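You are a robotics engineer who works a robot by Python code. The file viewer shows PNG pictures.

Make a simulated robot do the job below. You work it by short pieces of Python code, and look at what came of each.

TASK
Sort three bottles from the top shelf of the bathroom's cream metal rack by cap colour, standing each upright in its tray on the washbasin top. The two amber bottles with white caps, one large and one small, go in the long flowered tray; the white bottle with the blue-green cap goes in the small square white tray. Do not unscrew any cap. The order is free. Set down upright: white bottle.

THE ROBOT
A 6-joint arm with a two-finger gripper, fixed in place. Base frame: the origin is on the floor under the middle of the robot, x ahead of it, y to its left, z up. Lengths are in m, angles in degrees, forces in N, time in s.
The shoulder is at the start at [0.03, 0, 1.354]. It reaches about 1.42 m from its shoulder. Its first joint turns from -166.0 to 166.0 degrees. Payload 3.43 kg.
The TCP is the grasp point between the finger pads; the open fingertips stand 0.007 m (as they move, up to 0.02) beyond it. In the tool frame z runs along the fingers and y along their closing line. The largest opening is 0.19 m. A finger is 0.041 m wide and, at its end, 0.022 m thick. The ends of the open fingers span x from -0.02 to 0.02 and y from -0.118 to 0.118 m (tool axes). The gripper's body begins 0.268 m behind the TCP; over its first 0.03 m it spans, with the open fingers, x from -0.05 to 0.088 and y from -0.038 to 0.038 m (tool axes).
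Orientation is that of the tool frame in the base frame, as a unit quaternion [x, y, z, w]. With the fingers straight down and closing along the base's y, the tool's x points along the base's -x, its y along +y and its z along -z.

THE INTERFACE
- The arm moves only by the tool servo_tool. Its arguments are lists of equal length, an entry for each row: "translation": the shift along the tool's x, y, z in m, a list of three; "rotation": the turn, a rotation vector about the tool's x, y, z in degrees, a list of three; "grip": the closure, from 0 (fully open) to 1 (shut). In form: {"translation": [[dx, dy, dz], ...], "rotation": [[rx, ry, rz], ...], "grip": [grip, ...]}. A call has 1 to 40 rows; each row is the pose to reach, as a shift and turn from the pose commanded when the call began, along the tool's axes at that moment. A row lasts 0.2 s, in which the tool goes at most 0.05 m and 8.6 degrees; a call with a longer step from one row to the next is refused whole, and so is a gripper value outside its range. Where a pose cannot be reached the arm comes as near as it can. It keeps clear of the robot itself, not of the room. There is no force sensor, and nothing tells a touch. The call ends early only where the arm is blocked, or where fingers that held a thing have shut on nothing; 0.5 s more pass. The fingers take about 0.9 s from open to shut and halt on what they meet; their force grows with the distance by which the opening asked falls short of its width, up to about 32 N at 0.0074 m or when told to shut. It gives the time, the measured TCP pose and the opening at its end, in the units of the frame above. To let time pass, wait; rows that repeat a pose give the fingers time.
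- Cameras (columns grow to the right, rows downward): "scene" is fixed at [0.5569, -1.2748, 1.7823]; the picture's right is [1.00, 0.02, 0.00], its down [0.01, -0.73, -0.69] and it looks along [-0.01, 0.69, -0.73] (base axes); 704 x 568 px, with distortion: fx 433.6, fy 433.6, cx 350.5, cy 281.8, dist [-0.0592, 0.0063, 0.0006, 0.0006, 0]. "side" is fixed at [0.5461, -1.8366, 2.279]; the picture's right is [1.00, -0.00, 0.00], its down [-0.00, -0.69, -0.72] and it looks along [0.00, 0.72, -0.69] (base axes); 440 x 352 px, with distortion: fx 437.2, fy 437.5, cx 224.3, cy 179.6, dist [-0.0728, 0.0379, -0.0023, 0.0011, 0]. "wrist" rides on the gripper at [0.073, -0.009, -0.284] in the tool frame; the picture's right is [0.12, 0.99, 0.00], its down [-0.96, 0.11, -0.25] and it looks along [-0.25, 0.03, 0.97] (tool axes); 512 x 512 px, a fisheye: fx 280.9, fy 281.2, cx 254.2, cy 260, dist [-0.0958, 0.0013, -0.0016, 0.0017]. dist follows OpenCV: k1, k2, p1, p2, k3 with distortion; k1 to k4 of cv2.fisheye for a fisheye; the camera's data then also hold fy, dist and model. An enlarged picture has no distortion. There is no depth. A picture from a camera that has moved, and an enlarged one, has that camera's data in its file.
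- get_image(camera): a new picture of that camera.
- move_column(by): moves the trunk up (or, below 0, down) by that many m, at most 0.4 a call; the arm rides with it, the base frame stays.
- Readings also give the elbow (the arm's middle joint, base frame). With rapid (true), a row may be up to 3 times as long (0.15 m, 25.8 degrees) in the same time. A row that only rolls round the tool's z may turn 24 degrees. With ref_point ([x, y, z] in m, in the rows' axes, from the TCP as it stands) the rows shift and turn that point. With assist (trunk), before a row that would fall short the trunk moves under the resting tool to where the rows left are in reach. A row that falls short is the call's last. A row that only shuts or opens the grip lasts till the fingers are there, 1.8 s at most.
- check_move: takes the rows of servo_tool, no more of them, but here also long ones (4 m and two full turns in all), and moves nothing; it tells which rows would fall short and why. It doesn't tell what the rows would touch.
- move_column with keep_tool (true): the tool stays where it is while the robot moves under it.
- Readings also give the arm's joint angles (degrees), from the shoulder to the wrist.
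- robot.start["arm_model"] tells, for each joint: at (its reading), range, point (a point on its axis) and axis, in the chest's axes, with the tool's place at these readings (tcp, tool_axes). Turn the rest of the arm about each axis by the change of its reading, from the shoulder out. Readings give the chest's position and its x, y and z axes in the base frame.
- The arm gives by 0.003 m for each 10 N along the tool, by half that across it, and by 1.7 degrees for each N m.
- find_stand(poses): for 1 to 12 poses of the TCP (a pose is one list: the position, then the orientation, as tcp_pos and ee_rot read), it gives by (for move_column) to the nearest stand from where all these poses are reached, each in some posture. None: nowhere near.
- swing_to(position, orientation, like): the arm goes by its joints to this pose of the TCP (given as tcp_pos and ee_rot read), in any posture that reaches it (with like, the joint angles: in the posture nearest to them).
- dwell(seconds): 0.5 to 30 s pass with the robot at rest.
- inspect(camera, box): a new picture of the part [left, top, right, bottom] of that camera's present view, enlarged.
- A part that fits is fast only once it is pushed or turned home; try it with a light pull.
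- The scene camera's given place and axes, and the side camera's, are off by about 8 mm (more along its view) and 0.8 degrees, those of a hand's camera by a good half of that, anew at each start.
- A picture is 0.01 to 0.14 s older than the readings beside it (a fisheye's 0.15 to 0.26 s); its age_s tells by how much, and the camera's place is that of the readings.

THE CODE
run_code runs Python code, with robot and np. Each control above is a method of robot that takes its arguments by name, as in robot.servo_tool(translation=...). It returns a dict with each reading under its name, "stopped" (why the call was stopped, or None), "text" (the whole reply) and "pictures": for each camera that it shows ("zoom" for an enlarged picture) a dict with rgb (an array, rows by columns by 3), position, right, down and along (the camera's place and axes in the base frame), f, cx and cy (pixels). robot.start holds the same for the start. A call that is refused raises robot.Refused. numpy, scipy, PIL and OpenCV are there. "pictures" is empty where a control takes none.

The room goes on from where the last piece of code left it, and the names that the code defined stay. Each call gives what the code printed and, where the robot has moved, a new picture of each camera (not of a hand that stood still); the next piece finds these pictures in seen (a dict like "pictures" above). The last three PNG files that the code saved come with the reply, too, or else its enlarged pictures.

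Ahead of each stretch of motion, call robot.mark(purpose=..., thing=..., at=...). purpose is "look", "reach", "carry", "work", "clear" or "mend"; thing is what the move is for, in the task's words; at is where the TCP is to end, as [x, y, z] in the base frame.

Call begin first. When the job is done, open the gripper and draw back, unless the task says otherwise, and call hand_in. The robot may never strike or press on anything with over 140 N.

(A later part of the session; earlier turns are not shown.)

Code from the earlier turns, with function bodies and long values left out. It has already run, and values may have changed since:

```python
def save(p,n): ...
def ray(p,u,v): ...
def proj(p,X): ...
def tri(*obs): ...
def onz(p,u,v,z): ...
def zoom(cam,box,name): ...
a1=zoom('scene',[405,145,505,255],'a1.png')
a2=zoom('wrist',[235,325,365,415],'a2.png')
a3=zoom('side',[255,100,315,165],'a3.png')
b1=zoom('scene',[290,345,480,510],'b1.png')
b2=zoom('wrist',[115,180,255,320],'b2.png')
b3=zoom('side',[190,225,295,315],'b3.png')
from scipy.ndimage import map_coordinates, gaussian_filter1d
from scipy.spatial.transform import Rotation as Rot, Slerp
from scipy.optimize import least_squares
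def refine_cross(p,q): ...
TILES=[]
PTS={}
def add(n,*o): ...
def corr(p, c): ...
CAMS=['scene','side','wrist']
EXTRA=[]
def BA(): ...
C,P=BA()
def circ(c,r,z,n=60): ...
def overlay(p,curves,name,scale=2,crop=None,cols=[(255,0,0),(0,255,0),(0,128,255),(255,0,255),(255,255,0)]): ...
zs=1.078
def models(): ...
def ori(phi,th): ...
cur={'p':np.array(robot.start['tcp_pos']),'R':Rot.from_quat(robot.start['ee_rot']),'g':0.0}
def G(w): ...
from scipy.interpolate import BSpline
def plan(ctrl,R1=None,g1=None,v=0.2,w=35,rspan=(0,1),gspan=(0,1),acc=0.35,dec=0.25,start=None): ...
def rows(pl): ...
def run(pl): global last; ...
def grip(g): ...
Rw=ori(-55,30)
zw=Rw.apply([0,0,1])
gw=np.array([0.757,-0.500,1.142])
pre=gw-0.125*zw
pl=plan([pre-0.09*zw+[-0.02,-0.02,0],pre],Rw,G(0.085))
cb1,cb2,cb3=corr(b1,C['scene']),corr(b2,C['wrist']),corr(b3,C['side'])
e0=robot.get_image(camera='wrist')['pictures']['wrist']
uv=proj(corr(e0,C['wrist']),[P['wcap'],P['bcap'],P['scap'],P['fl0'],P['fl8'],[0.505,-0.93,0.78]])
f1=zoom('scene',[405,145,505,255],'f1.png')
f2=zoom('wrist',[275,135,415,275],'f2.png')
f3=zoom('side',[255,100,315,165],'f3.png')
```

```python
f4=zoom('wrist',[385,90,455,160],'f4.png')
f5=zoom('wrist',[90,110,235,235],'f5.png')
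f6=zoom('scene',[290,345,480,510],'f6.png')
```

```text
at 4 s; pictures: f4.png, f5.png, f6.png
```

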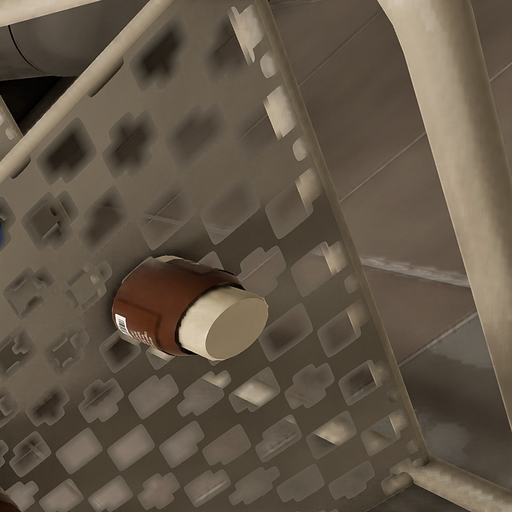

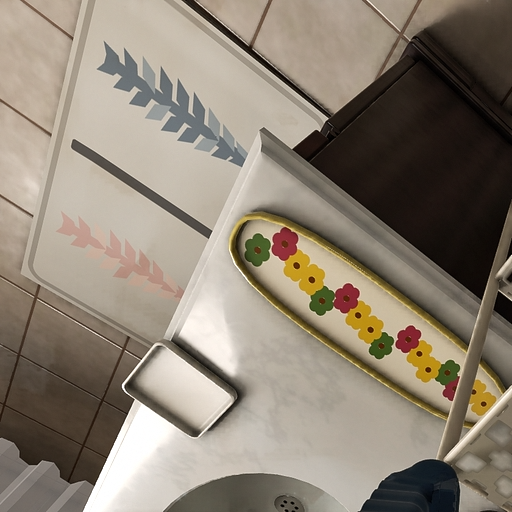

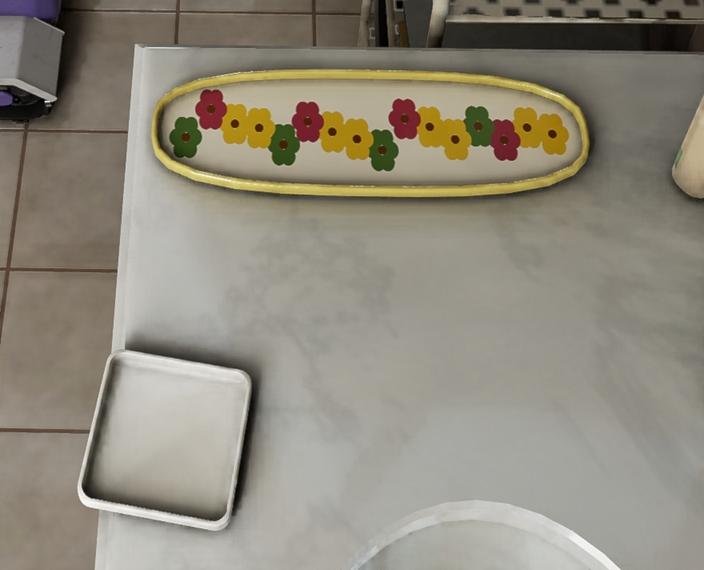

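```python
add('wcap2',('scene',f1,(375.5,200.5)),('side',f3,(213,141)))
add('bcap',('wrist',f2,(365,258.5)))
add('scap',('wrist',f4,(237,329)))
add('bjar',('wrist',f2,(215.5,328.5)))
for i,uv in {0:(257.5,250),1:(285,243.5),2:(322,301),3:(346.5,298.5),4:(381.5,346),5:(408.5,339.5),6:(448.5,373),8:(483.5,404)}.items(): add('fl%d'%i,('wrist',f5,uv))
EXTRA.append(lambda C,P:[(P['wcap'][2]-P['wcap2'][2])/0.0003])
C,P=BA()
def models():
    w,b,s=P['wcap2'],P['bcap'],P['scap']
    return [circ(w,.0165,w[2]),circ(w,.0165,w[2]-.025),circ(w,.0275,w[2]-.045),circ(w,.0275,zs+.01),circ(w,.022,zs),
        circ(b,.0155,b[2]),circ(b,.0155,b[2]-.025),circ(b,.024,b[2]-.045),circ(b,.024,zs+.01),circ(b,.019,zs),
        circ(s,.0105,s[2]),circ(s,.0105,s[2]-.018),circ(s,.015,s[2]-.03),circ(s,.015,zs+.005)]
# shelf height by plane sweep of the perforation
def samp(p,X):
    uv=proj(p,X);return map_coordinates(p['rgb'].astype(float).mean(2),[uv[:,1],uv[:,0]],order=1)
from scipy.ndimage import gaussian_gradient_magnitude
xx,yy=np.meshgrid(np.arange(0.722,0.765,0.0005),np.arange(-0.39,-0.31,0.0005),indexing='ij')
for z in np.arange(1.072,1.096,0.002):
    X=np.stack([xx.ravel(),yy.ravel(),z+0*xx.ravel()],1)
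    Is=[np.sqrt(gaussian_gradient_magnitude(samp(corr(p,C[c]),X).reshape(xx.shape),1.5)).ravel() for c,p in (('scene',a1),('wrist',a2),('wrist',f2),('side',a3))]
    cc=np.corrcoef(Is);print(round(z,3),cc[0,1:3],cc[3,1:3],cc[1,2].round(3))
zs=1.085
overlay(corr(f1,C['scene']),models(),'o1.png',2,[200,100,560,480])
overlay(corr(f2,C['wrist']),models(),'o2.png',2)
overlay(corr(f4,C['wrist']),models(),'o3.png',2,[60,200,340,420])
```

```text
rms 0.5600513361727629 max 5.072131294942267 [ 0.0493 -0.4522  0.0018  0.1996]
scene [ 0.0012  0.0056 -0.0001] [-0.0073 -0.1943 -0.0894]
side [ 0.0011 -0.0021 -0.0002] [-0.2344  0.0575  0.0912]
wrist [ 0.0001 -0.     -0.0011] [-0.2194  0.411   0.4977]
fl0 [ 0.508  -0.7064  0.7797] [0.0013 0.0015 0.0023]
fl1 [ 0.5267 -0.6809  0.7797] [0.0013 0.0015 0.0023]
fl2 [ 0.5835 -0.7111  0.7797] [0.0012 0.0015 0.0023]
fl3 [ 0.6022 -0.6904  0.7797] [0.0013 0.0015 0.0023]
fl4 [ 0.659  -0.7142  0.7797] [0.0012 0.0015 0.0023]
fl5 [ 0.6777 -0.6868  0.7797] [0.0013 0.0016 0.0023]
fl6 [ 0.7346 -0.6921  0.7797] [0.0013 0.0017 0.0023]
fl7 [ 0.7533 -0.7037  0.7797] [0.0013 0.0017 0.0023]
fl8 [ 0.7908 -0.6978  0.7797] [0.0013 0.0018 0.0023]
wcap [ 0.7586 -0.4978  1.2056] [0.0018 0.0021 0.0026]
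bcap [ 0.8028 -0.2985  1.2   ] [0.0024 0.0026 0.0025]
scap [ 0.7955 -0.1896  1.1561] [0.0028 0.0026 0.0026]
bjar [ 0.8499 -0.3775  1.1157] [0.0021 0.0025 0.0025]
yjar [ 0.8693 -0.423   1.1154] [0.0021 0.0025 0.0027]
pol1 [ 0.8846 -0.4678  1.1556] [0.002  0.0024 0.0027]
pol2 [ 0.8698 -0.5231  1.1561] [0.0018 0.0022 0.0026]
bx1 [ 0.9099 -0.5272  1.2571] [0.0021 0.0025 0.0028]
bx2 [ 0.9692 -0.5266  1.256 ] [0.0022 0.0026 0.0028]
bx3 [ 0.9112 -0.3271  1.2534] [0.0027 0.0032 0.0031]
bx4 [ 0.9673 -0.3281  1.2554] [0.0029 0.0033 0.003 ]
estop [ 0.2246 -0.0813  0.2452] [0.004  0.0066 0.0089]
wcap2 [ 0.7956 -0.4161  1.2056] [0.0021 0.0026 0.0026]
1.072 [-0.1136 -0.1163] [-0.0082 -0.0716] -0.052
1.074 [-0.1149 -0.2008] [-0.0018 -0.176 ] 0.029
1.076 [-0.0974 -0.2408] [ 0.032  -0.1539] 0.127
1.078 [-0.0382 -0.1627] [ 0.0602 -0.0962] 0.229
1.08 [ 0.056  -0.0735] [ 0.117  -0.0062] 0.344
1.082 [0.2002 0.0681] [0.2593 0.1191] 0.462
1.084 [0.343  0.2647] [0.3539 0.2785] 0.553
1.086 [0.4184 0.4582] [0.4072 0.4313] 0.578
1.088 [0.3103 0.2451] [0.2963 0.2585] 0.505
1.09 [0.1656 0.057 ] [0.1714 0.0711] 0.424
1.092 [ 0.0658 -0.0897] [ 0.0563 -0.0888] 0.329
1.094 [ 0.0296 -0.1319] [ 0.0156 -0.1347] 0.256
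1.096 [ 0.0312 -0.1737] [ 0.0438 -0.0862] 0.199
at 4 s; pictures: o1.png, o2.png, o3.png
```

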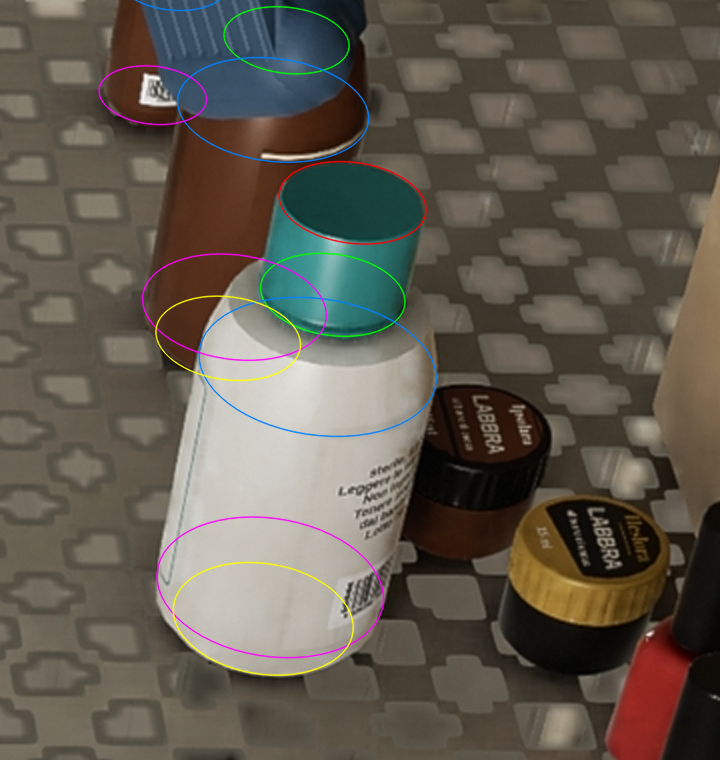

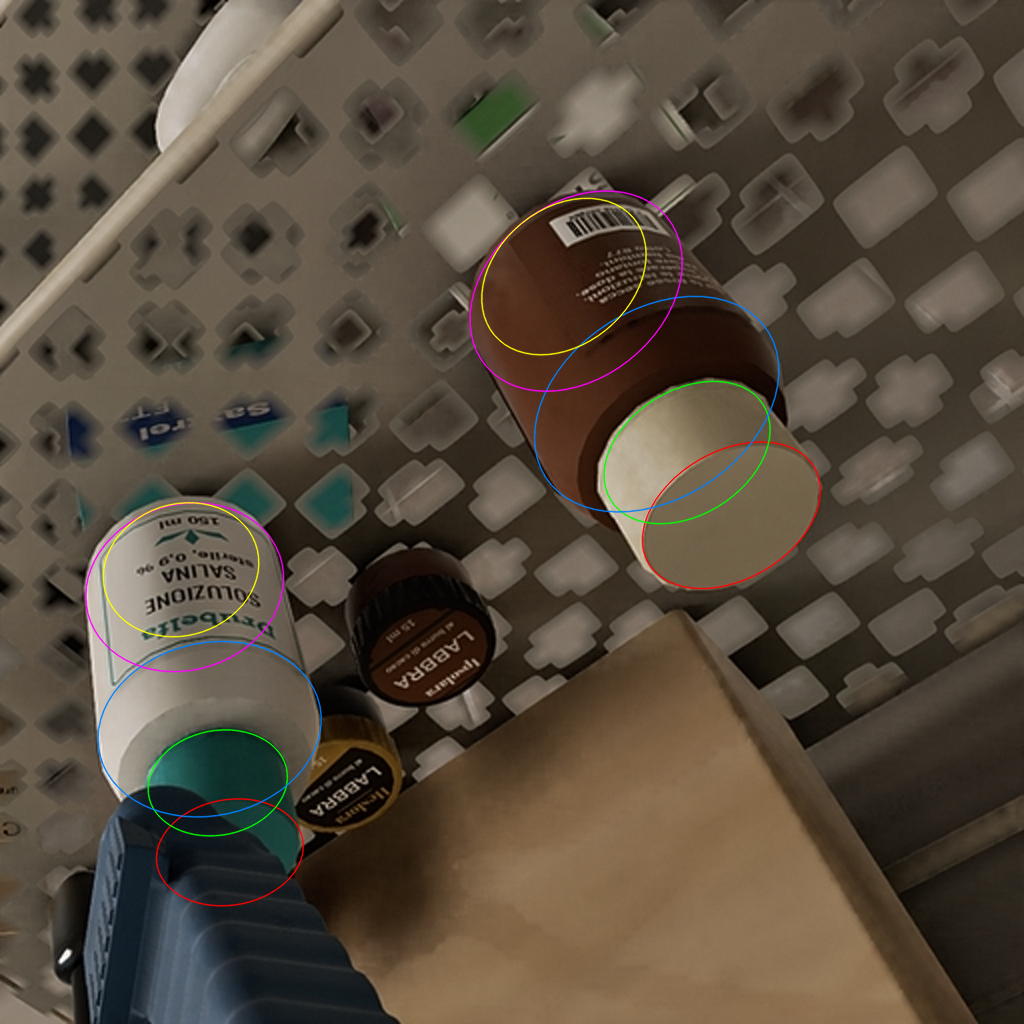

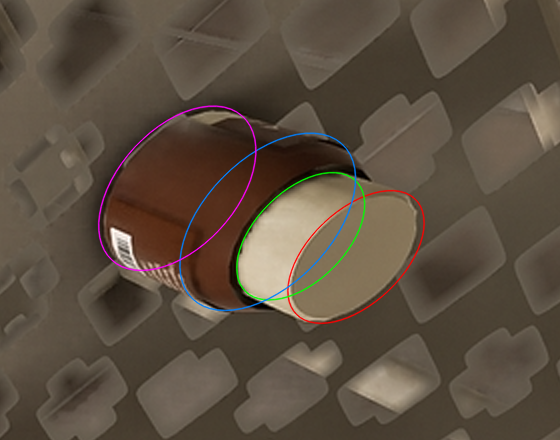

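```python
zs=1.086
cur['p']=np.array(last['tcp_pos'])
Rw=ori(-25,30);zw=Rw.apply([0,0,1])
gw=np.array([0.7956,-0.416,1.146]);pre=gw-0.095*zw
robot.mark(purpose='reach',thing='white bottle with the blue-green cap',at=gw.tolist())
pl=plan([gw-0.125*zw,pre],Rw,G(0.085));print(pl[0])
run(pl)
g1=zoom('wrist',[180,170,340,330],'g1.png')
g2=zoom('scene',[405,145,505,255],'g2.png')
print(proj(corr(g1,C['wrist']),[P['wcap2'],last['tcp_pos']]))
```

```text
[[ 0.7234 -0.4413  1.2529]
 [ 0.7285 -0.4265  1.2522]
 [ 0.7346 -0.4121  1.2497]
 [ 0.7423 -0.3998  1.2434]
 [ 0.7499 -0.3953  1.233 ]
 [ 0.7526 -0.3959  1.2283]]
stopped None
time: 5.2
tcp_pos: [0.7518, -0.3965, 1.2279]
ee_rot: [0.209, 0.943, -0.057, 0.253]
width: 0.0865
joint angles: [30.0, 24.2, 0.0, 109.8, 8.9, 16.1, -12.8]
elbow: [0.2673, -0.142, 1.8515]
joints allow a turn about the tool's z of: [180.0, -160.0]
trunk travel left (down, up): [-0.331, 0.109]
chest position: [0.0013, 0.0004, 1.3524]
chest axes: [[1.0, -0.0002, -0.0009], [0.0002, 1.0, 0.0001], [0.0009, -0.0001, 1.0]]
err [-0.0008 -0.0006 -0.0004] [-0.1157 -0.0111 -0.0201]
[[219.09   334.8065]
 [224.8594 290.2899]]
at 5 s; pictures: scene, wrist, side, g1.png, g2.png
```

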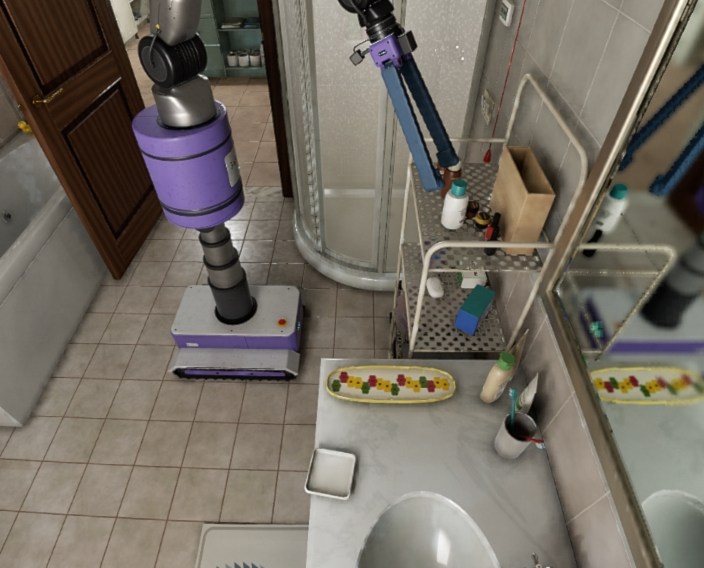

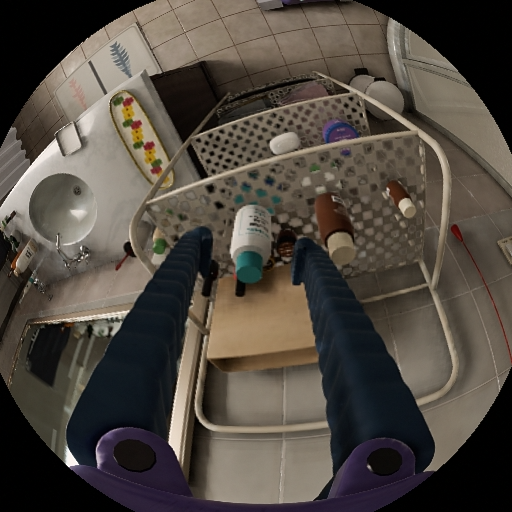

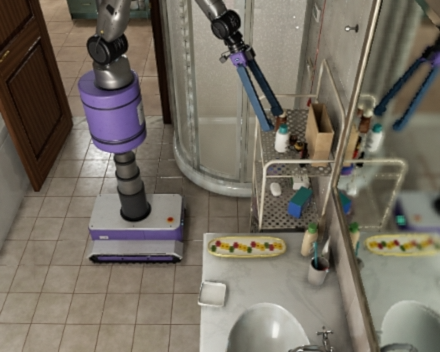

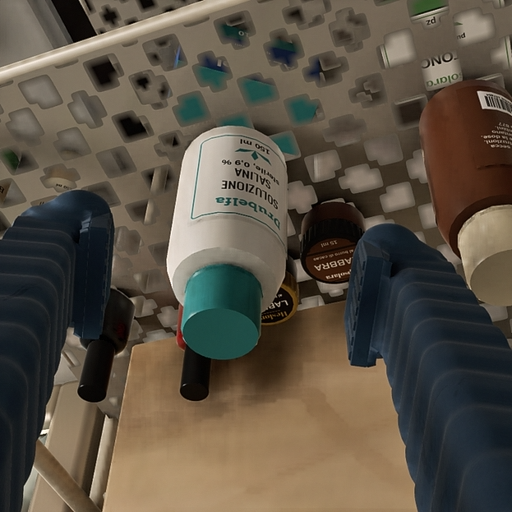

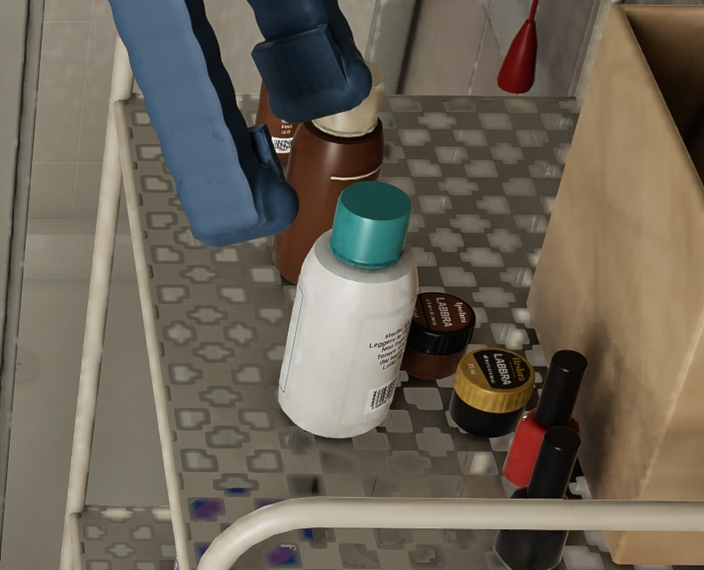

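```python
def onplane(p,uv,X,n):
    o,d=ray(p,*uv);return o+d*((X-o)@n)/(d@n)
R1=ori(-55,30);T1=np.array([0.7213,-0.4482,1.2528]);yy_=R1.apply([0,1,0])
for uv in [(262,70),(320,60),(335,122),(280,130)]: print(R1.inv().apply(onplane(corr(f1,C['scene']),uv,T1+0.0432*yy_,yy_)-T1))
for uv in [(140,67),(171,66),(180,102),(152,103)]: print(R1.inv().apply(onplane(corr(f3,C['side']),uv,T1+0.0432*yy_,yy_)-T1))
g3=zoom('wrist',[45,85,185,200],'g3.png')
g4=zoom('wrist',[310,165,430,285],'g4.png')
g5=zoom('scene',[295,438,370,508],'g5.png')
```

```text
[ 0.0241  0.0432 -0.0225]
[-0.0144  0.0432 -0.0242]
[-0.016   0.0432  0.0028]
[0.0205 0.0432 0.0047]
[ 0.0239  0.0432 -0.0219]
[-0.0146  0.0432 -0.0227]
[-0.014   0.0432  0.0049]
[0.021  0.0432 0.0062]
at 5 s; pictures: g3.png, g4.png, g5.png
```

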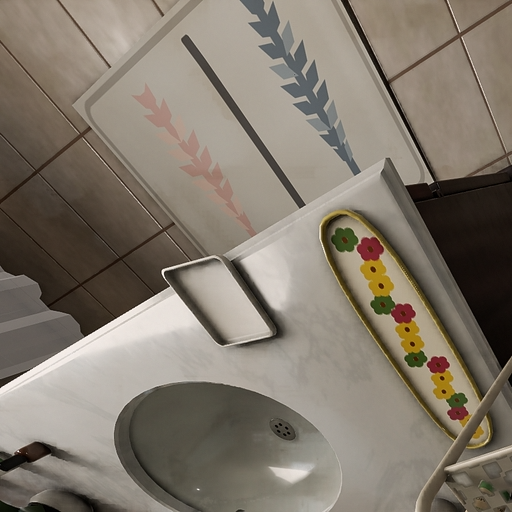

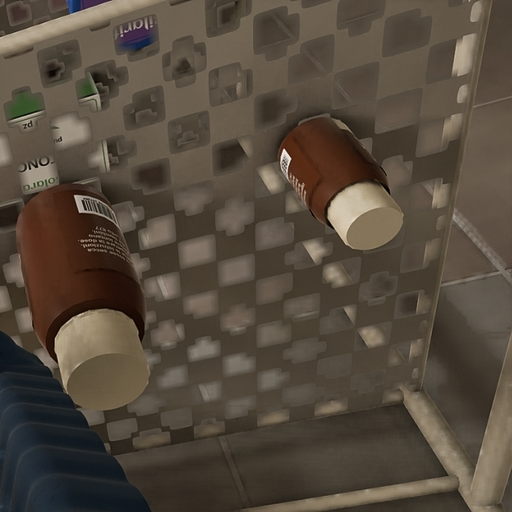

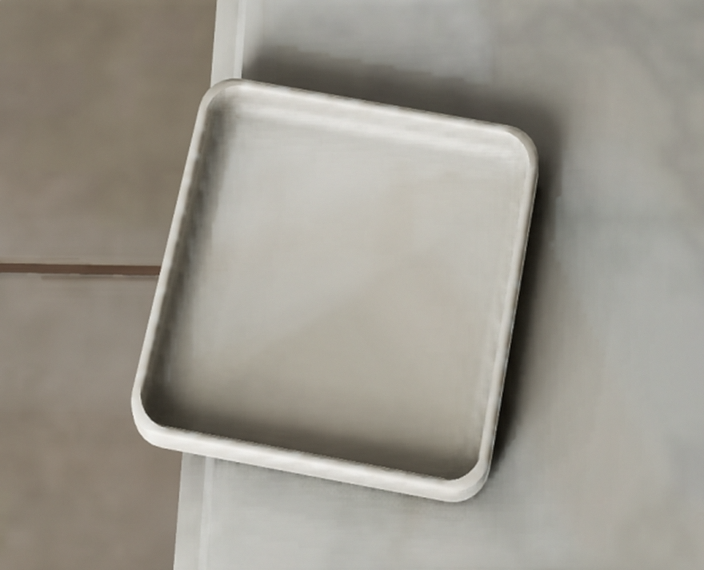

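```python
add('wcap2',('wrist',g1,(221,334)))
add('bcap',('wrist',g4,(108,381.5)))
add('scap',('wrist',g4,(375,229.5)))
for i,uv in {0:(344.5,240),1:(370.5,249),2:(383,305),3:(404,313.5),4:(415.5,359),5:(438.5,365),6:(457.5,400),7:(458,413)}.items(): add('fl%d'%i,('wrist',g3,uv))
C,P=BA()
h=np.array([np.cos(np.radians(-25)),np.sin(np.radians(-25)),0])
gw=np.r_[P['wcap2'][:2],1.144]+0.002*h;print(gw)
assert np.linalg.norm(gw-[0.797,-0.417,1.144])<0.005
robot.mark(purpose='reach',thing='white bottle with the blue-green cap',at=gw.tolist())
run(plan([gw],v=0.12,dec=0.2))
grip(1.0)
h1=zoom('wrist',[180,190,340,350],'h1.png')
h2=zoom('scene',[405,145,505,255],'h2.png')
```

```text
rms 0.7838494004623348 max 4.976655384943854 [ 0.0465 -0.4491 -0.0011  0.2005]
scene [ 0.0028  0.0046 -0.0051] [ 0.0448 -0.2084  0.1038]
side [ 0.0025 -0.0018 -0.0089] [-0.1616  0.0571  0.2809]
wrist [ 0.0022  0.003  -0.0058] [-0.1023  0.366   0.6542]
fl0 [ 0.5081 -0.7054  0.7795] [0.001  0.0012 0.0022]
fl1 [ 0.527  -0.6798  0.7795] [0.0009 0.0012 0.0022]
fl2 [ 0.5841 -0.7102  0.7795] [0.0009 0.0012 0.0022]
fl3 [ 0.603  -0.6894  0.7795] [0.0009 0.0012 0.0022]
fl4 [ 0.66   -0.7136  0.7795] [0.0008 0.0012 0.0022]
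fl5 [ 0.6788 -0.686   0.7795] [0.0008 0.0012 0.0022]
fl6 [ 0.736  -0.6915  0.7794] [0.0009 0.0013 0.0022]
fl7 [ 0.7548 -0.7033  0.7795] [0.0009 0.0013 0.0022]
fl8 [ 0.7922 -0.6976  0.7795] [0.0009 0.0013 0.0022]
wcap [ 0.7617 -0.4962  1.207 ] [0.001  0.0014 0.0022]
bcap [ 0.8065 -0.296   1.2014] [0.0013 0.0015 0.0023]
scap [ 0.7995 -0.1854  1.1566] [0.0015 0.0016 0.0024]
bjar [ 0.8533 -0.3759  1.117 ] [0.0012 0.0015 0.0023]
yjar [ 0.8728 -0.4214  1.1163] [0.0013 0.0017 0.0025]
pol1 [ 0.8882 -0.4665  1.1566] [0.0013 0.0016 0.0025]
pol2 [ 0.8733 -0.522   1.1572] [0.0012 0.0015 0.0024]
bx1 [ 0.9138 -0.5263  1.2586] [0.0016 0.0018 0.0024]
bx2 [ 0.9733 -0.5258  1.2572] [0.0016 0.0018 0.0025]
bx3 [ 0.9156 -0.3249  1.2549] [0.0018 0.0023 0.0028]
bx4 [ 0.9721 -0.326   1.2568] [0.002  0.0025 0.0027]
estop [ 0.2239 -0.0773  0.2456] [0.0027 0.0064 0.009 ]
wcap2 [ 0.7988 -0.4144  1.207 ] [0.0011 0.0014 0.0022]
[ 0.8006 -0.4152  1.144 ]
stopped None
time: 7.1
tcp_pos: [0.8004, -0.4158, 1.1444]
ee_rot: [0.21, 0.943, -0.056, 0.253]
width: 0.0865
joint angles: [29.4, 33.8, 0.0, 105.8, 12.0, 10.7, -15.6]
elbow: [0.3383, -0.1736, 1.8024]
joints allow a turn about the tool's z of: [190.0, -160.0]
trunk travel left (down, up): [-0.331, 0.109]
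chest position: [0.0012, 0.0005, 1.3524]
chest axes: [[1.0, -0.0001, -0.0007], [0.0001, 1.0, -0.0001], [0.0007, 0.0001, 1.0]]
err [-0.0002 -0.0006  0.0004] [ 0.0213 -0.0414 -0.0992]
stopped None
time: 8.1
tcp_pos: [0.8003, -0.4159, 1.1439]
ee_rot: [0.21, 0.943, -0.055, 0.251]
width: 0.0526
joint angles: [29.4, 33.8, 0.0, 105.8, 11.7, 10.7, -15.3]
elbow: [0.3389, -0.1768, 1.8014]
joints allow a turn about the tool's z of: [190.0, -160.0]
trunk travel left (down, up): [-0.331, 0.109]
chest position: [0.0014, 0.0004, 1.3524]
chest axes: [[1.0, -0.0001, -0.0009], [0.0001, 1.0, 0.0001], [0.0009, -0.0001, 1.0]]
err [-0.0003 -0.0007 -0.0001] [ 0.1774  0.1508 -0.0831]
at 8 s; pictures: scene, wrist, side, h1.png, h2.png
```

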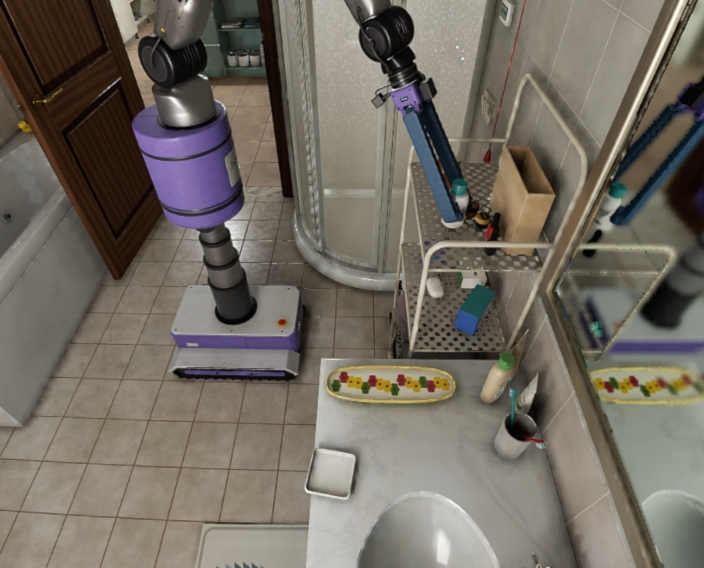

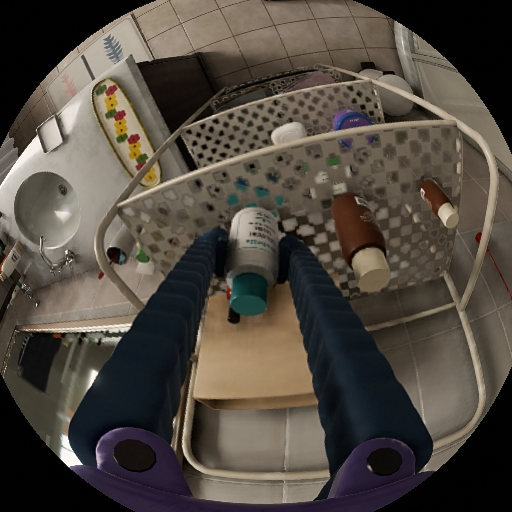

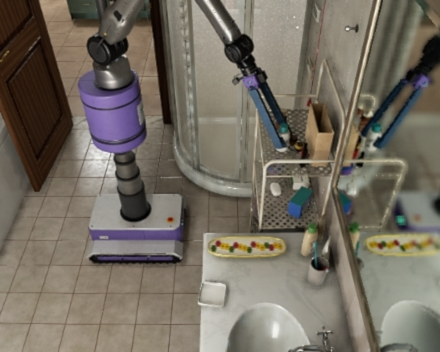

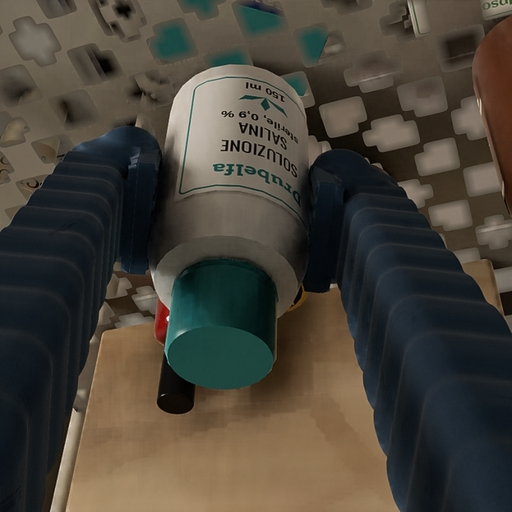

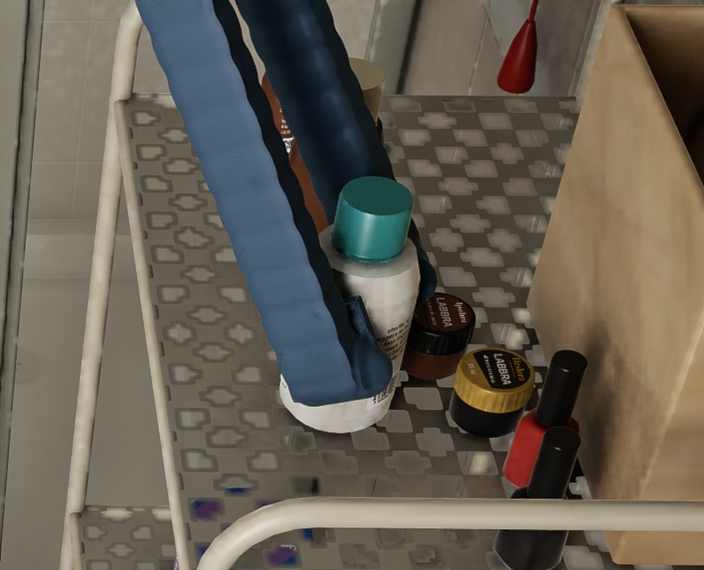

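```python
AM=robot.start['arm_model'];JI=[0,1,3,4,5,6]
def fk(q):
    R=np.eye(3);t=np.zeros(3)
    for i,j in enumerate(JI):
        a=np.array(AM['axis'][j]);a/=np.linalg.norm(a);p=np.array(AM['point'][j])
        Ri=Rot.from_rotvec(a*np.radians(q[i]-AM['at'][j])).as_matrix();t=t+R@(p-Ri@p);R=R@Ri
    Cm=np.array(last['chest axes']).T
    return Cm@(R@np.array(AM['tcp'])+t)+last['chest position'],Rot.from_matrix(Cm@R@np.array(AM['tool_axes']).T)
def sim(pl,q0=None):
    q=np.array(last['joint angles'])[JI] if q0 is None else q0;out=[]
    for p,R in zip(pl[0],pl[1]):
        def r(q):
            a,b=fk(q);return np.r_[a-p,0.3*(b*R.inv()).as_rotvec()]
        q=least_squares(r,q).x;out.append(q)
    print(np.c_[np.round(pl[0],3),np.round(out,0),np.round(pl[2],2)]);return q
def BA(verbose=True):
    names=list(PTS)
    key=lambda p:tuple(np.round(p['position'],4))
    views=sorted({key(p) for n in names for c,p,uv in PTS[n] if c=='wrist'})
    X0=np.concatenate([tri(*[(p,*uv) for c,p,uv in PTS[n]])[0] for n in names]);nv=6*len(views)
    def unpack(x): return {c:x[6*i:6*i+6] for i,c in enumerate(CAMS)},x[18:22],dict(zip(names,x[22+nv:].reshape(-1,3))),dict(zip(views,x[22:22+nv].reshape(-1,6)))
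    def res(x):
        C,g,P,V=unpack(x);r=[];cache={}
        def cam(c,p):
            if id(p) not in cache: cache[id(p)]=corr(p,C[c]+(V[key(p)] if c=='wrist' else 0))
            return cache[id(p)]
        for c in CAMS:
            k=0.55 if c=='wrist' else 1
            r+=list(C[c][:3]/(np.array([0.005,0.005,0.009])*k));r+=list(C[c][3:]/(np.radians(0.5)*k))
        for v in V.values(): r+=list(v[:3]/0.0007)+list(v[3:]/np.radians(0.12))
        r.append((g[3]-0.2)/0.002)
        Rg=np.array([[np.cos(g[2]),-np.sin(g[2])],[np.sin(g[2]),np.cos(g[2])]])
        for c,p,uv,ij in TILES:
            X=np.r_[g[:2]+Rg@ij*g[3],0];r+=list((proj(cam(c,p),X)[0]-uv)/0.7)
        for n in names:
            for c,p,uv in PTS[n]: r+=list((proj(cam(c,p),P[n])[0]-uv)/(2.5 if n.startswith('bx') else 1.0))
        zs=np.array([P[n][2] for n in names if n.startswith('fl')]);r+=list((zs-zs.mean())/0.0003)
        for f in EXTRA: r+=list(f(C,P))
        return np.array(r)
    s=least_squares(res,np.r_[np.zeros(18),0.05,-0.45,0,0.2,np.zeros(nv),X0],loss='soft_l1',x_scale=0.01)
    cov=np.linalg.inv(s.jac.T@s.jac);sd=unpack(np.sqrt(np.diag(cov)))
    C,g,P,V=unpack(s.x)
    print('rms',np.sqrt(np.mean(s.fun**2)),'max',np.abs(s.fun).max(),g)
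    for c in CAMS: print(c,C[c][:3],np.degrees(C[c][3:]))
    for n in names:
        if n in('fl0','fl8') or 'cap' in n or 'sq' in n: print(n,P[n],sd[2][n])
    return C,P
C,P=BA()
gw_meas=np.array(last['tcp_pos'])
def rsq(c,a,hw,r,z):
    o=[]
    for k in range(4):
        t=np.linspace(k*np.pi/2,(k+1)*np.pi/2,10);m=(k+.5)*np.pi/2
        o.append(np.stack([np.sign(np.cos(m))*(hw-r)+r*np.cos(t),np.sign(np.sin(m))*(hw-r)+r*np.sin(t)],1))
    o=np.vstack(o+[o[0][:1]]);a=np.radians(a);o=o@np.array([[np.cos(a),np.sin(a)],[-np.sin(a),np.cos(a)]])+c
    return np.c_[o,z+0*o[:,0]]
cg5=corr(g5,C['scene'])
for z in (0.785,0.79,0.795):
    q=np.array([onz(cg5,*uv,z) for uv in [(213,87),(527,140),(477,479),(142,420)]]);print(z,q.mean(0),np.linalg.norm(q-np.roll(q,1,0),axis=1))
    q=np.array([onz(corr(g3,C['wrist']),*uv,z) for uv in [(221,257),(275,333),(222,345),(163,271)]]);print(z,q.mean(0))
    q=np.array([onz(corr(f5,C['wrist']),*uv,z) for uv in [(162,341),(236,397),(196,436),(123,386)]]);print(z,q.mean(0))
sq=np.array([0.505,-0.932])
Rp=ori(-55,30)
pl=plan([cur['p']+[-0.005,0,0.07],[0.66,-0.46,1.26],[0.54,-0.78,1.19],[sq[0],sq[1],1.03],[sq[0],sq[1],0.875]],Rp,v=0.22,rspan=(0.08,0.8))
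q=sim(pl)
```

```text
rms 0.4180822974123003 max 2.3254669520436466 [ 0.0515 -0.4558 -0.0002  0.1995]
scene [ 0.0019  0.0059 -0.001 ] [-0.1094 -0.1327 -0.0149]
side [ 0.0013 -0.0026 -0.0011] [-0.3229  0.1156  0.1649]
wrist [0.0006 0.0018 0.0008] [-0.1315  0.1896  0.5722]
fl0 [ 0.5097 -0.7087  0.7784] [0.0025 0.0027 0.0024]
fl8 [ 0.7925 -0.7004  0.7784] [0.0026 0.0028 0.0025]
wcap [ 0.7608 -0.4992  1.204 ] [0.0023 0.0023 0.0027]
bcap [ 0.8052 -0.3006  1.1984] [0.0028 0.0025 0.0028]
scap [ 0.7981 -0.1914  1.154 ] [0.0031 0.0027 0.003 ]
wcap2 [ 0.7978 -0.418   1.204 ] [0.0024 0.0024 0.0026]
0.785 [ 0.5068 -0.9317  0.785 ] [0.0934 0.0935 0.0929 0.0936]
0.785 [ 0.5119 -0.933   0.785 ]
0.785 [ 0.5032 -0.9307  0.785 ]
0.79 [ 0.507  -0.9334  0.79  ] [0.0928 0.0931 0.0925 0.0931]
0.79 [ 0.5123 -0.9283  0.79  ]
0.79 [ 0.5039 -0.9259  0.79  ]
0.795 [ 0.5073 -0.9352  0.795 ] [0.0923 0.0926 0.0919 0.0927]
0.795 [ 0.5127 -0.9236  0.795 ]
0.795 [ 0.5046 -0.9211  0.795 ]
[[  0.8    -0.415   1.152  29.     33.    106.     11.     11.    -15.      1.   ]
 [  0.795  -0.416   1.174  30.     32.    105.     10.     13.    -14.      1.   ]
 [  0.778  -0.422   1.205  31.     29.    106.     11.     16.    -15.      1.   ]
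 [  0.744  -0.432   1.23   33.     25.    108.     12.     17.    -17.      1.   ]
 [  0.706  -0.448   1.243  36.     23.    111.     13.     18.    -20.      1.   ]
 [  0.674  -0.478   1.246  39.     22.    111.     16.     18.    -24.      1.   ]
 [  0.65   -0.514   1.244  43.     22.    111.     18.     18.    -27.      1.   ]
 [  0.629  -0.552   1.238  46.     23.    110.     19.     18.    -29.      1.   ]
 [  0.611  -0.591   1.231  49.     25.    108.     20.     18.    -30.      1.   ]
 [  0.596  -0.631   1.223  51.     27.    106.     20.     19.    -29.      1.   ]
 [  0.581  -0.67    1.212  54.     29.    103.     19.     19.    -29.      1.   ]
 [  0.567  -0.71    1.2    56.     32.    101.     18.     19.    -28.      1.   ]
 [  0.554  -0.748   1.184  58.     34.     98.     17.     19.    -26.      1.   ]
 [  0.542  -0.785   1.165  59.     38.     94.     17.     19.    -25.      1.   ]
 [  0.532  -0.821   1.141  61.     41.     91.     16.     19.    -24.      1.   ]
 [  0.523  -0.853   1.113  62.     44.     88.     15.     19.    -23.      1.   ]
 [  0.517  -0.88    1.08   63.     48.     85.     15.     18.    -22.      1.   ]
 [  0.512  -0.901   1.042  64.     52.     82.     15.     17.    -22.      1.   ]
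 [  0.509  -0.916   1.002  64.     56.     80.     18.     15.    -25.      1.   ]
 [  0.507  -0.925   0.959  65.     59.     78.     21.     14.    -29.      1.   ]
 [  0.505  -0.93    0.923  65.     62.     77.     24.     12.    -33.      1.   ]
 [  0.505  -0.932   0.897  65.     64.     76.     27.     11.    -35.      1.   ]
 [  0.505  -0.932   0.881  65.     66.     76.     29.     10.    -38.      1.   ]
 [  0.505  -0.932   0.875  65.     66.     76.     30.     10.    -38.      1.   ]]
at 8 s; pictures: none, as the robot has not moved
```

```python
sq=np.array([0.510,-0.934]);Rp=ori(-61,30)
robot.mark(purpose='carry',thing='white bottle with the blue-green cap',at=[sq[0],sq[1],0.836])
pl=plan([cur['p']+[-0.005,0,0.07],[0.65,-0.455,1.255],[0.54,-0.78,1.17],[sq[0],sq[1],1.01],[sq[0],sq[1],0.865]],Rp,v=0.22,rspan=(0.08,0.8))
q=sim(pl)
run(pl)
i1=zoom('wrist',[180,170,340,330],'i1.png')
i2=zoom('scene',[285,420,380,515],'i2.png')
i3=zoom('side',[180,255,245,315],'i3.png')
```

```text
[[  0.8    -0.415   1.152  29.     33.    106.     11.     11.    -15.      1.   ]
 [  0.795  -0.416   1.174  30.     32.    105.     10.     13.    -14.      1.   ]
 [  0.776  -0.421   1.204  31.     29.    106.     11.     16.    -16.      1.   ]
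 [  0.742  -0.43    1.228  33.     25.    109.     11.     17.    -17.      1.   ]
 [  0.702  -0.444   1.239  35.     22.    112.     13.     17.    -18.      1.   ]
 [  0.669  -0.472   1.241  39.     21.    113.     15.     16.    -21.      1.   ]
 [  0.644  -0.507   1.237  42.     22.    113.     16.     16.    -24.      1.   ]
 [  0.624  -0.545   1.23   45.     23.    112.     17.     16.    -25.      1.   ]
 [  0.607  -0.584   1.221  48.     25.    110.     17.     16.    -24.      1.   ]
 [  0.593  -0.624   1.211  50.     27.    108.     16.     16.    -23.      1.   ]
 [  0.58   -0.664   1.199  52.     29.    105.     14.     16.    -20.      1.   ]
 [  0.567  -0.703   1.185  54.     32.    103.     12.     16.    -17.      1.   ]
 [  0.555  -0.741   1.169  56.     35.     99.     10.     16.    -14.      1.   ]
 [  0.544  -0.779   1.15   58.     38.     96.      8.     16.    -11.      1.   ]
 [  0.535  -0.814   1.127  59.     41.     93.      6.     16.     -8.      1.   ]
 [  0.527  -0.847   1.1    60.     45.     89.      4.     16.     -6.      1.   ]
 [  0.521  -0.876   1.067  61.     49.     86.      2.     16.     -3.      1.   ]
 [  0.517  -0.899   1.031  62.     53.     83.      2.     15.     -2.      1.   ]
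 [  0.514  -0.916   0.991  63.     56.     80.      3.     13.     -5.      1.   ]
 [  0.511  -0.927   0.949  63.     60.     78.      5.     12.     -6.      1.   ]
 [  0.51   -0.932   0.913  63.     63.     77.      6.     10.     -8.      1.   ]
 [  0.51   -0.934   0.887  63.     65.     76.      7.      9.     -9.      1.   ]
 [  0.51   -0.934   0.871  63.     67.     75.      8.      8.    -10.      1.   ]
 [  0.51   -0.934   0.865  63.     67.     75.      8.      8.    -10.      1.   ]]
stopped None
time: 13.3
tcp_pos: [0.5098, -0.934, 0.8635]
ee_rot: [0.489, 0.833, -0.13, 0.224]
width: 0.0526
joint angles: [63.4, 66.9, 0.0, 75.2, 9.6, 8.1, -11.6]
elbow: [0.2718, -0.4817, 1.5382]
joints allow a turn about the tool's z of: [180.0, -160.0]
trunk travel left (down, up): [-0.331, 0.109]
chest position: [0.0012, 0.0, 1.3524]
chest axes: [[1.0, 0.0001, -0.0008], [-0.0001, 1.0, 0.0003], [0.0008, -0.0003, 1.0]]
err [-0.0002  0.     -0.0015] [ 0.0531 -0.1338  0.2094]
at 13 s; pictures: scene, wrist, side, i1.png, i2.png, i3.png
```

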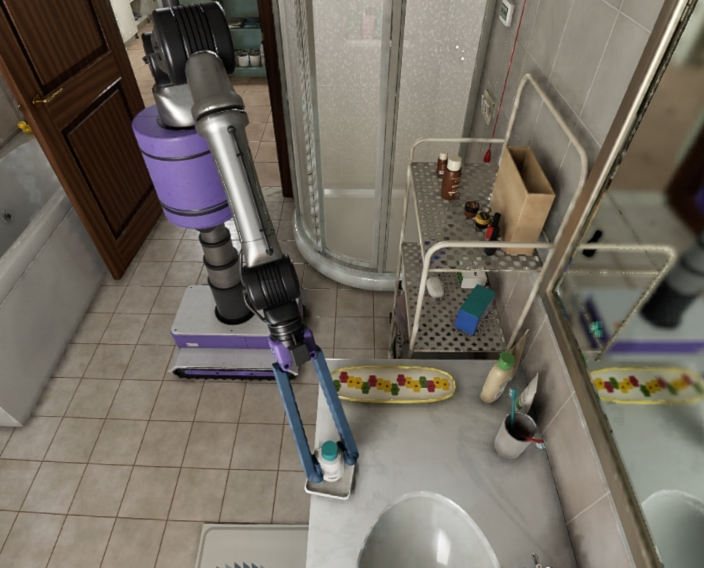

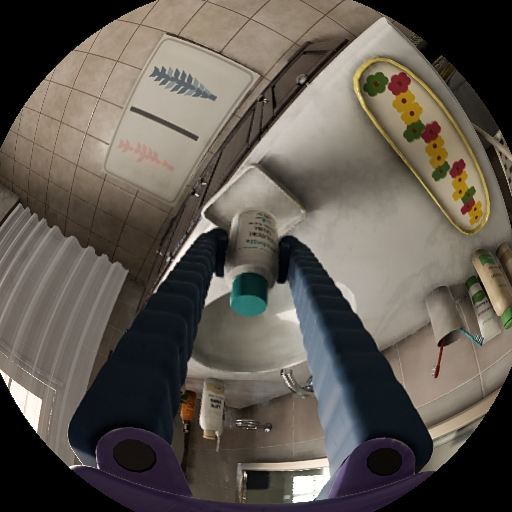

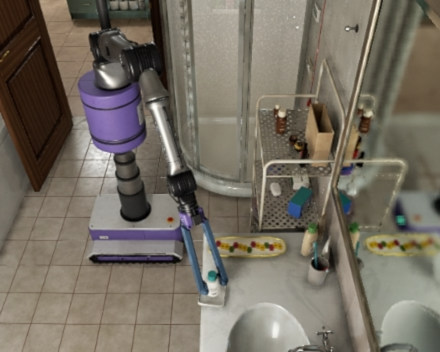

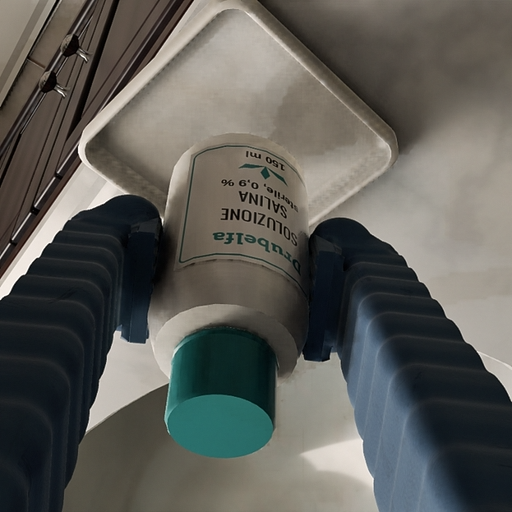

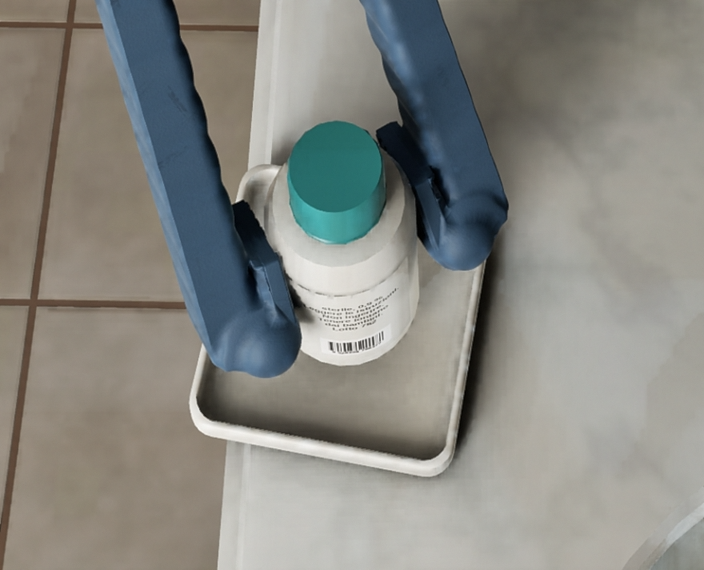

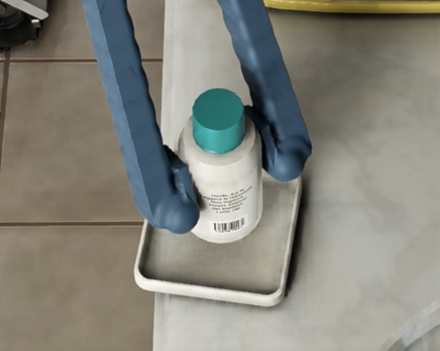

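```python
i4=zoom('wrist',[345,50,465,180],'i4.png')
i5=zoom('wrist',[190,150,320,260],'i5.png')
```

```text
at 13 s; pictures: i4.png, i5.png
```

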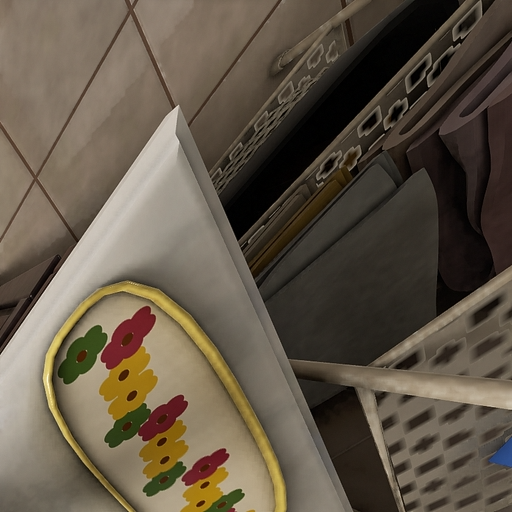

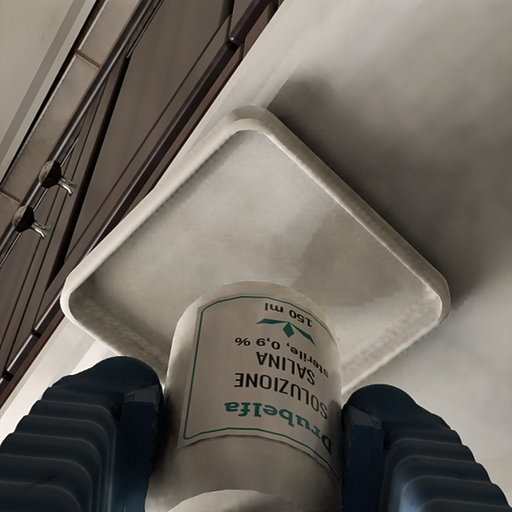

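```python
for i,uv in {0:(83,356),1:(128,339),2:(127,426.5),3:(163,419.5),4:(165,479.5),5:(205,468)}.items(): add('fl%d'%i,('wrist',i4,uv))
add('wcap3',('wrist',i1,(220,426.5)),('scene',i2,(335.5,165.5)),('side',i3,(218,109.5)))
add('sq1',('scene',g5,(217,85)),('wrist',i5,(248,116)))
add('sq2',('scene',g5,(527,139)),('wrist',i5,(446,301)))
add('sq4',('scene',g5,(142,421)),('wrist',i5,(66,299)))
C,P=BA()
for z in np.arange(1.078,1.092,0.001):
    X=np.stack([xx.ravel(),yy.ravel(),z+0*xx.ravel()],1)
    Is=[np.sqrt(gaussian_gradient_magnitude(samp(corr(p,C[c]),X).reshape(xx.shape),1.5)).ravel() for c,p in (('scene',a1),('wrist',a2),('wrist',f2),('side',a3))]
    cc=np.corrcoef(Is);print(round(z,3),(cc[0,1:3].sum()+cc[3,1:3].sum()).round(2),end='; ')
c=(P['sq2']+P['sq4'])/2;print('centre',c)
zf=P['fl0'][2]
cs=[rsq(c[:2],-8.5,0.0495,0.009,c[2]),rsq(c[:2],-8.5,0.045,0.006,zf),circ(P['wcap3'],0.022,P['wcap3'][2]-0.1196),circ(P['wcap3'],0.0275,P['wcap3'][2]-0.11)]
overlay(corr(i5,C['wrist']),cs,'o1.png',2,[30,80,480,440])
overlay(corr(g5,C['scene']),cs[:2]+[rsq(c[:2],-8.5,0.05,0.009,zf-0.003)],'o2.png',2,[100,50,580,530])
overlay(corr(i2,C['scene']),cs,'o3.png',2,[150,100,550,500])
```

```text
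rms 0.4511744186330253 max 2.5018349004505014 [ 0.0525 -0.4522 -0.0015  0.1993]
scene [0.0004 0.0054 0.0022] [-0.0714 -0.0546  0.0274]
side [ 0.0006 -0.0044  0.0057] [-0.3366  0.1432  0.203 ]
wrist [0.0006 0.0021 0.0027] [-0.1189  0.2312  0.688 ]
fl0 [ 0.5099 -0.7064  0.7797] [0.0018 0.0021 0.0024]
fl8 [ 0.7917 -0.699   0.7796] [0.002  0.0025 0.0024]
wcap [ 0.7601 -0.499   1.2046] [0.0019 0.0021 0.0028]
bcap [ 0.8045 -0.3015  1.1994] [0.0023 0.0022 0.0028]
scap [ 0.7975 -0.1932  1.1555] [0.0026 0.0024 0.003 ]
wcap2 [ 0.7971 -0.418   1.2046] [0.002  0.0022 0.0028]
wcap3 [ 0.5086 -0.9302  0.9244] [0.0016 0.002  0.0025]
sq1 [ 0.4675 -0.8757  0.7859] [0.0017 0.002  0.0026]
sq2 [ 0.5586 -0.8899  0.7856] [0.0018 0.0021 0.0026]
sq4 [ 0.4538 -0.968   0.7836] [0.0017 0.0021 0.0026]
1.078 -0.37; 1.079 -0.23; 1.08 -0.03; 1.081 0.24; 1.082 0.59; 1.083 0.96; 1.084 1.2; 1.085 1.43; 1.086 1.58; 1.087 1.27; 1.088 0.98; 1.089 0.69; 1.09 0.39; 1.091 0.16; 1.092 -0.01; centre [ 0.5062 -0.929   0.7846]
at 13 s; pictures: o1.png, o2.png, o3.png
```

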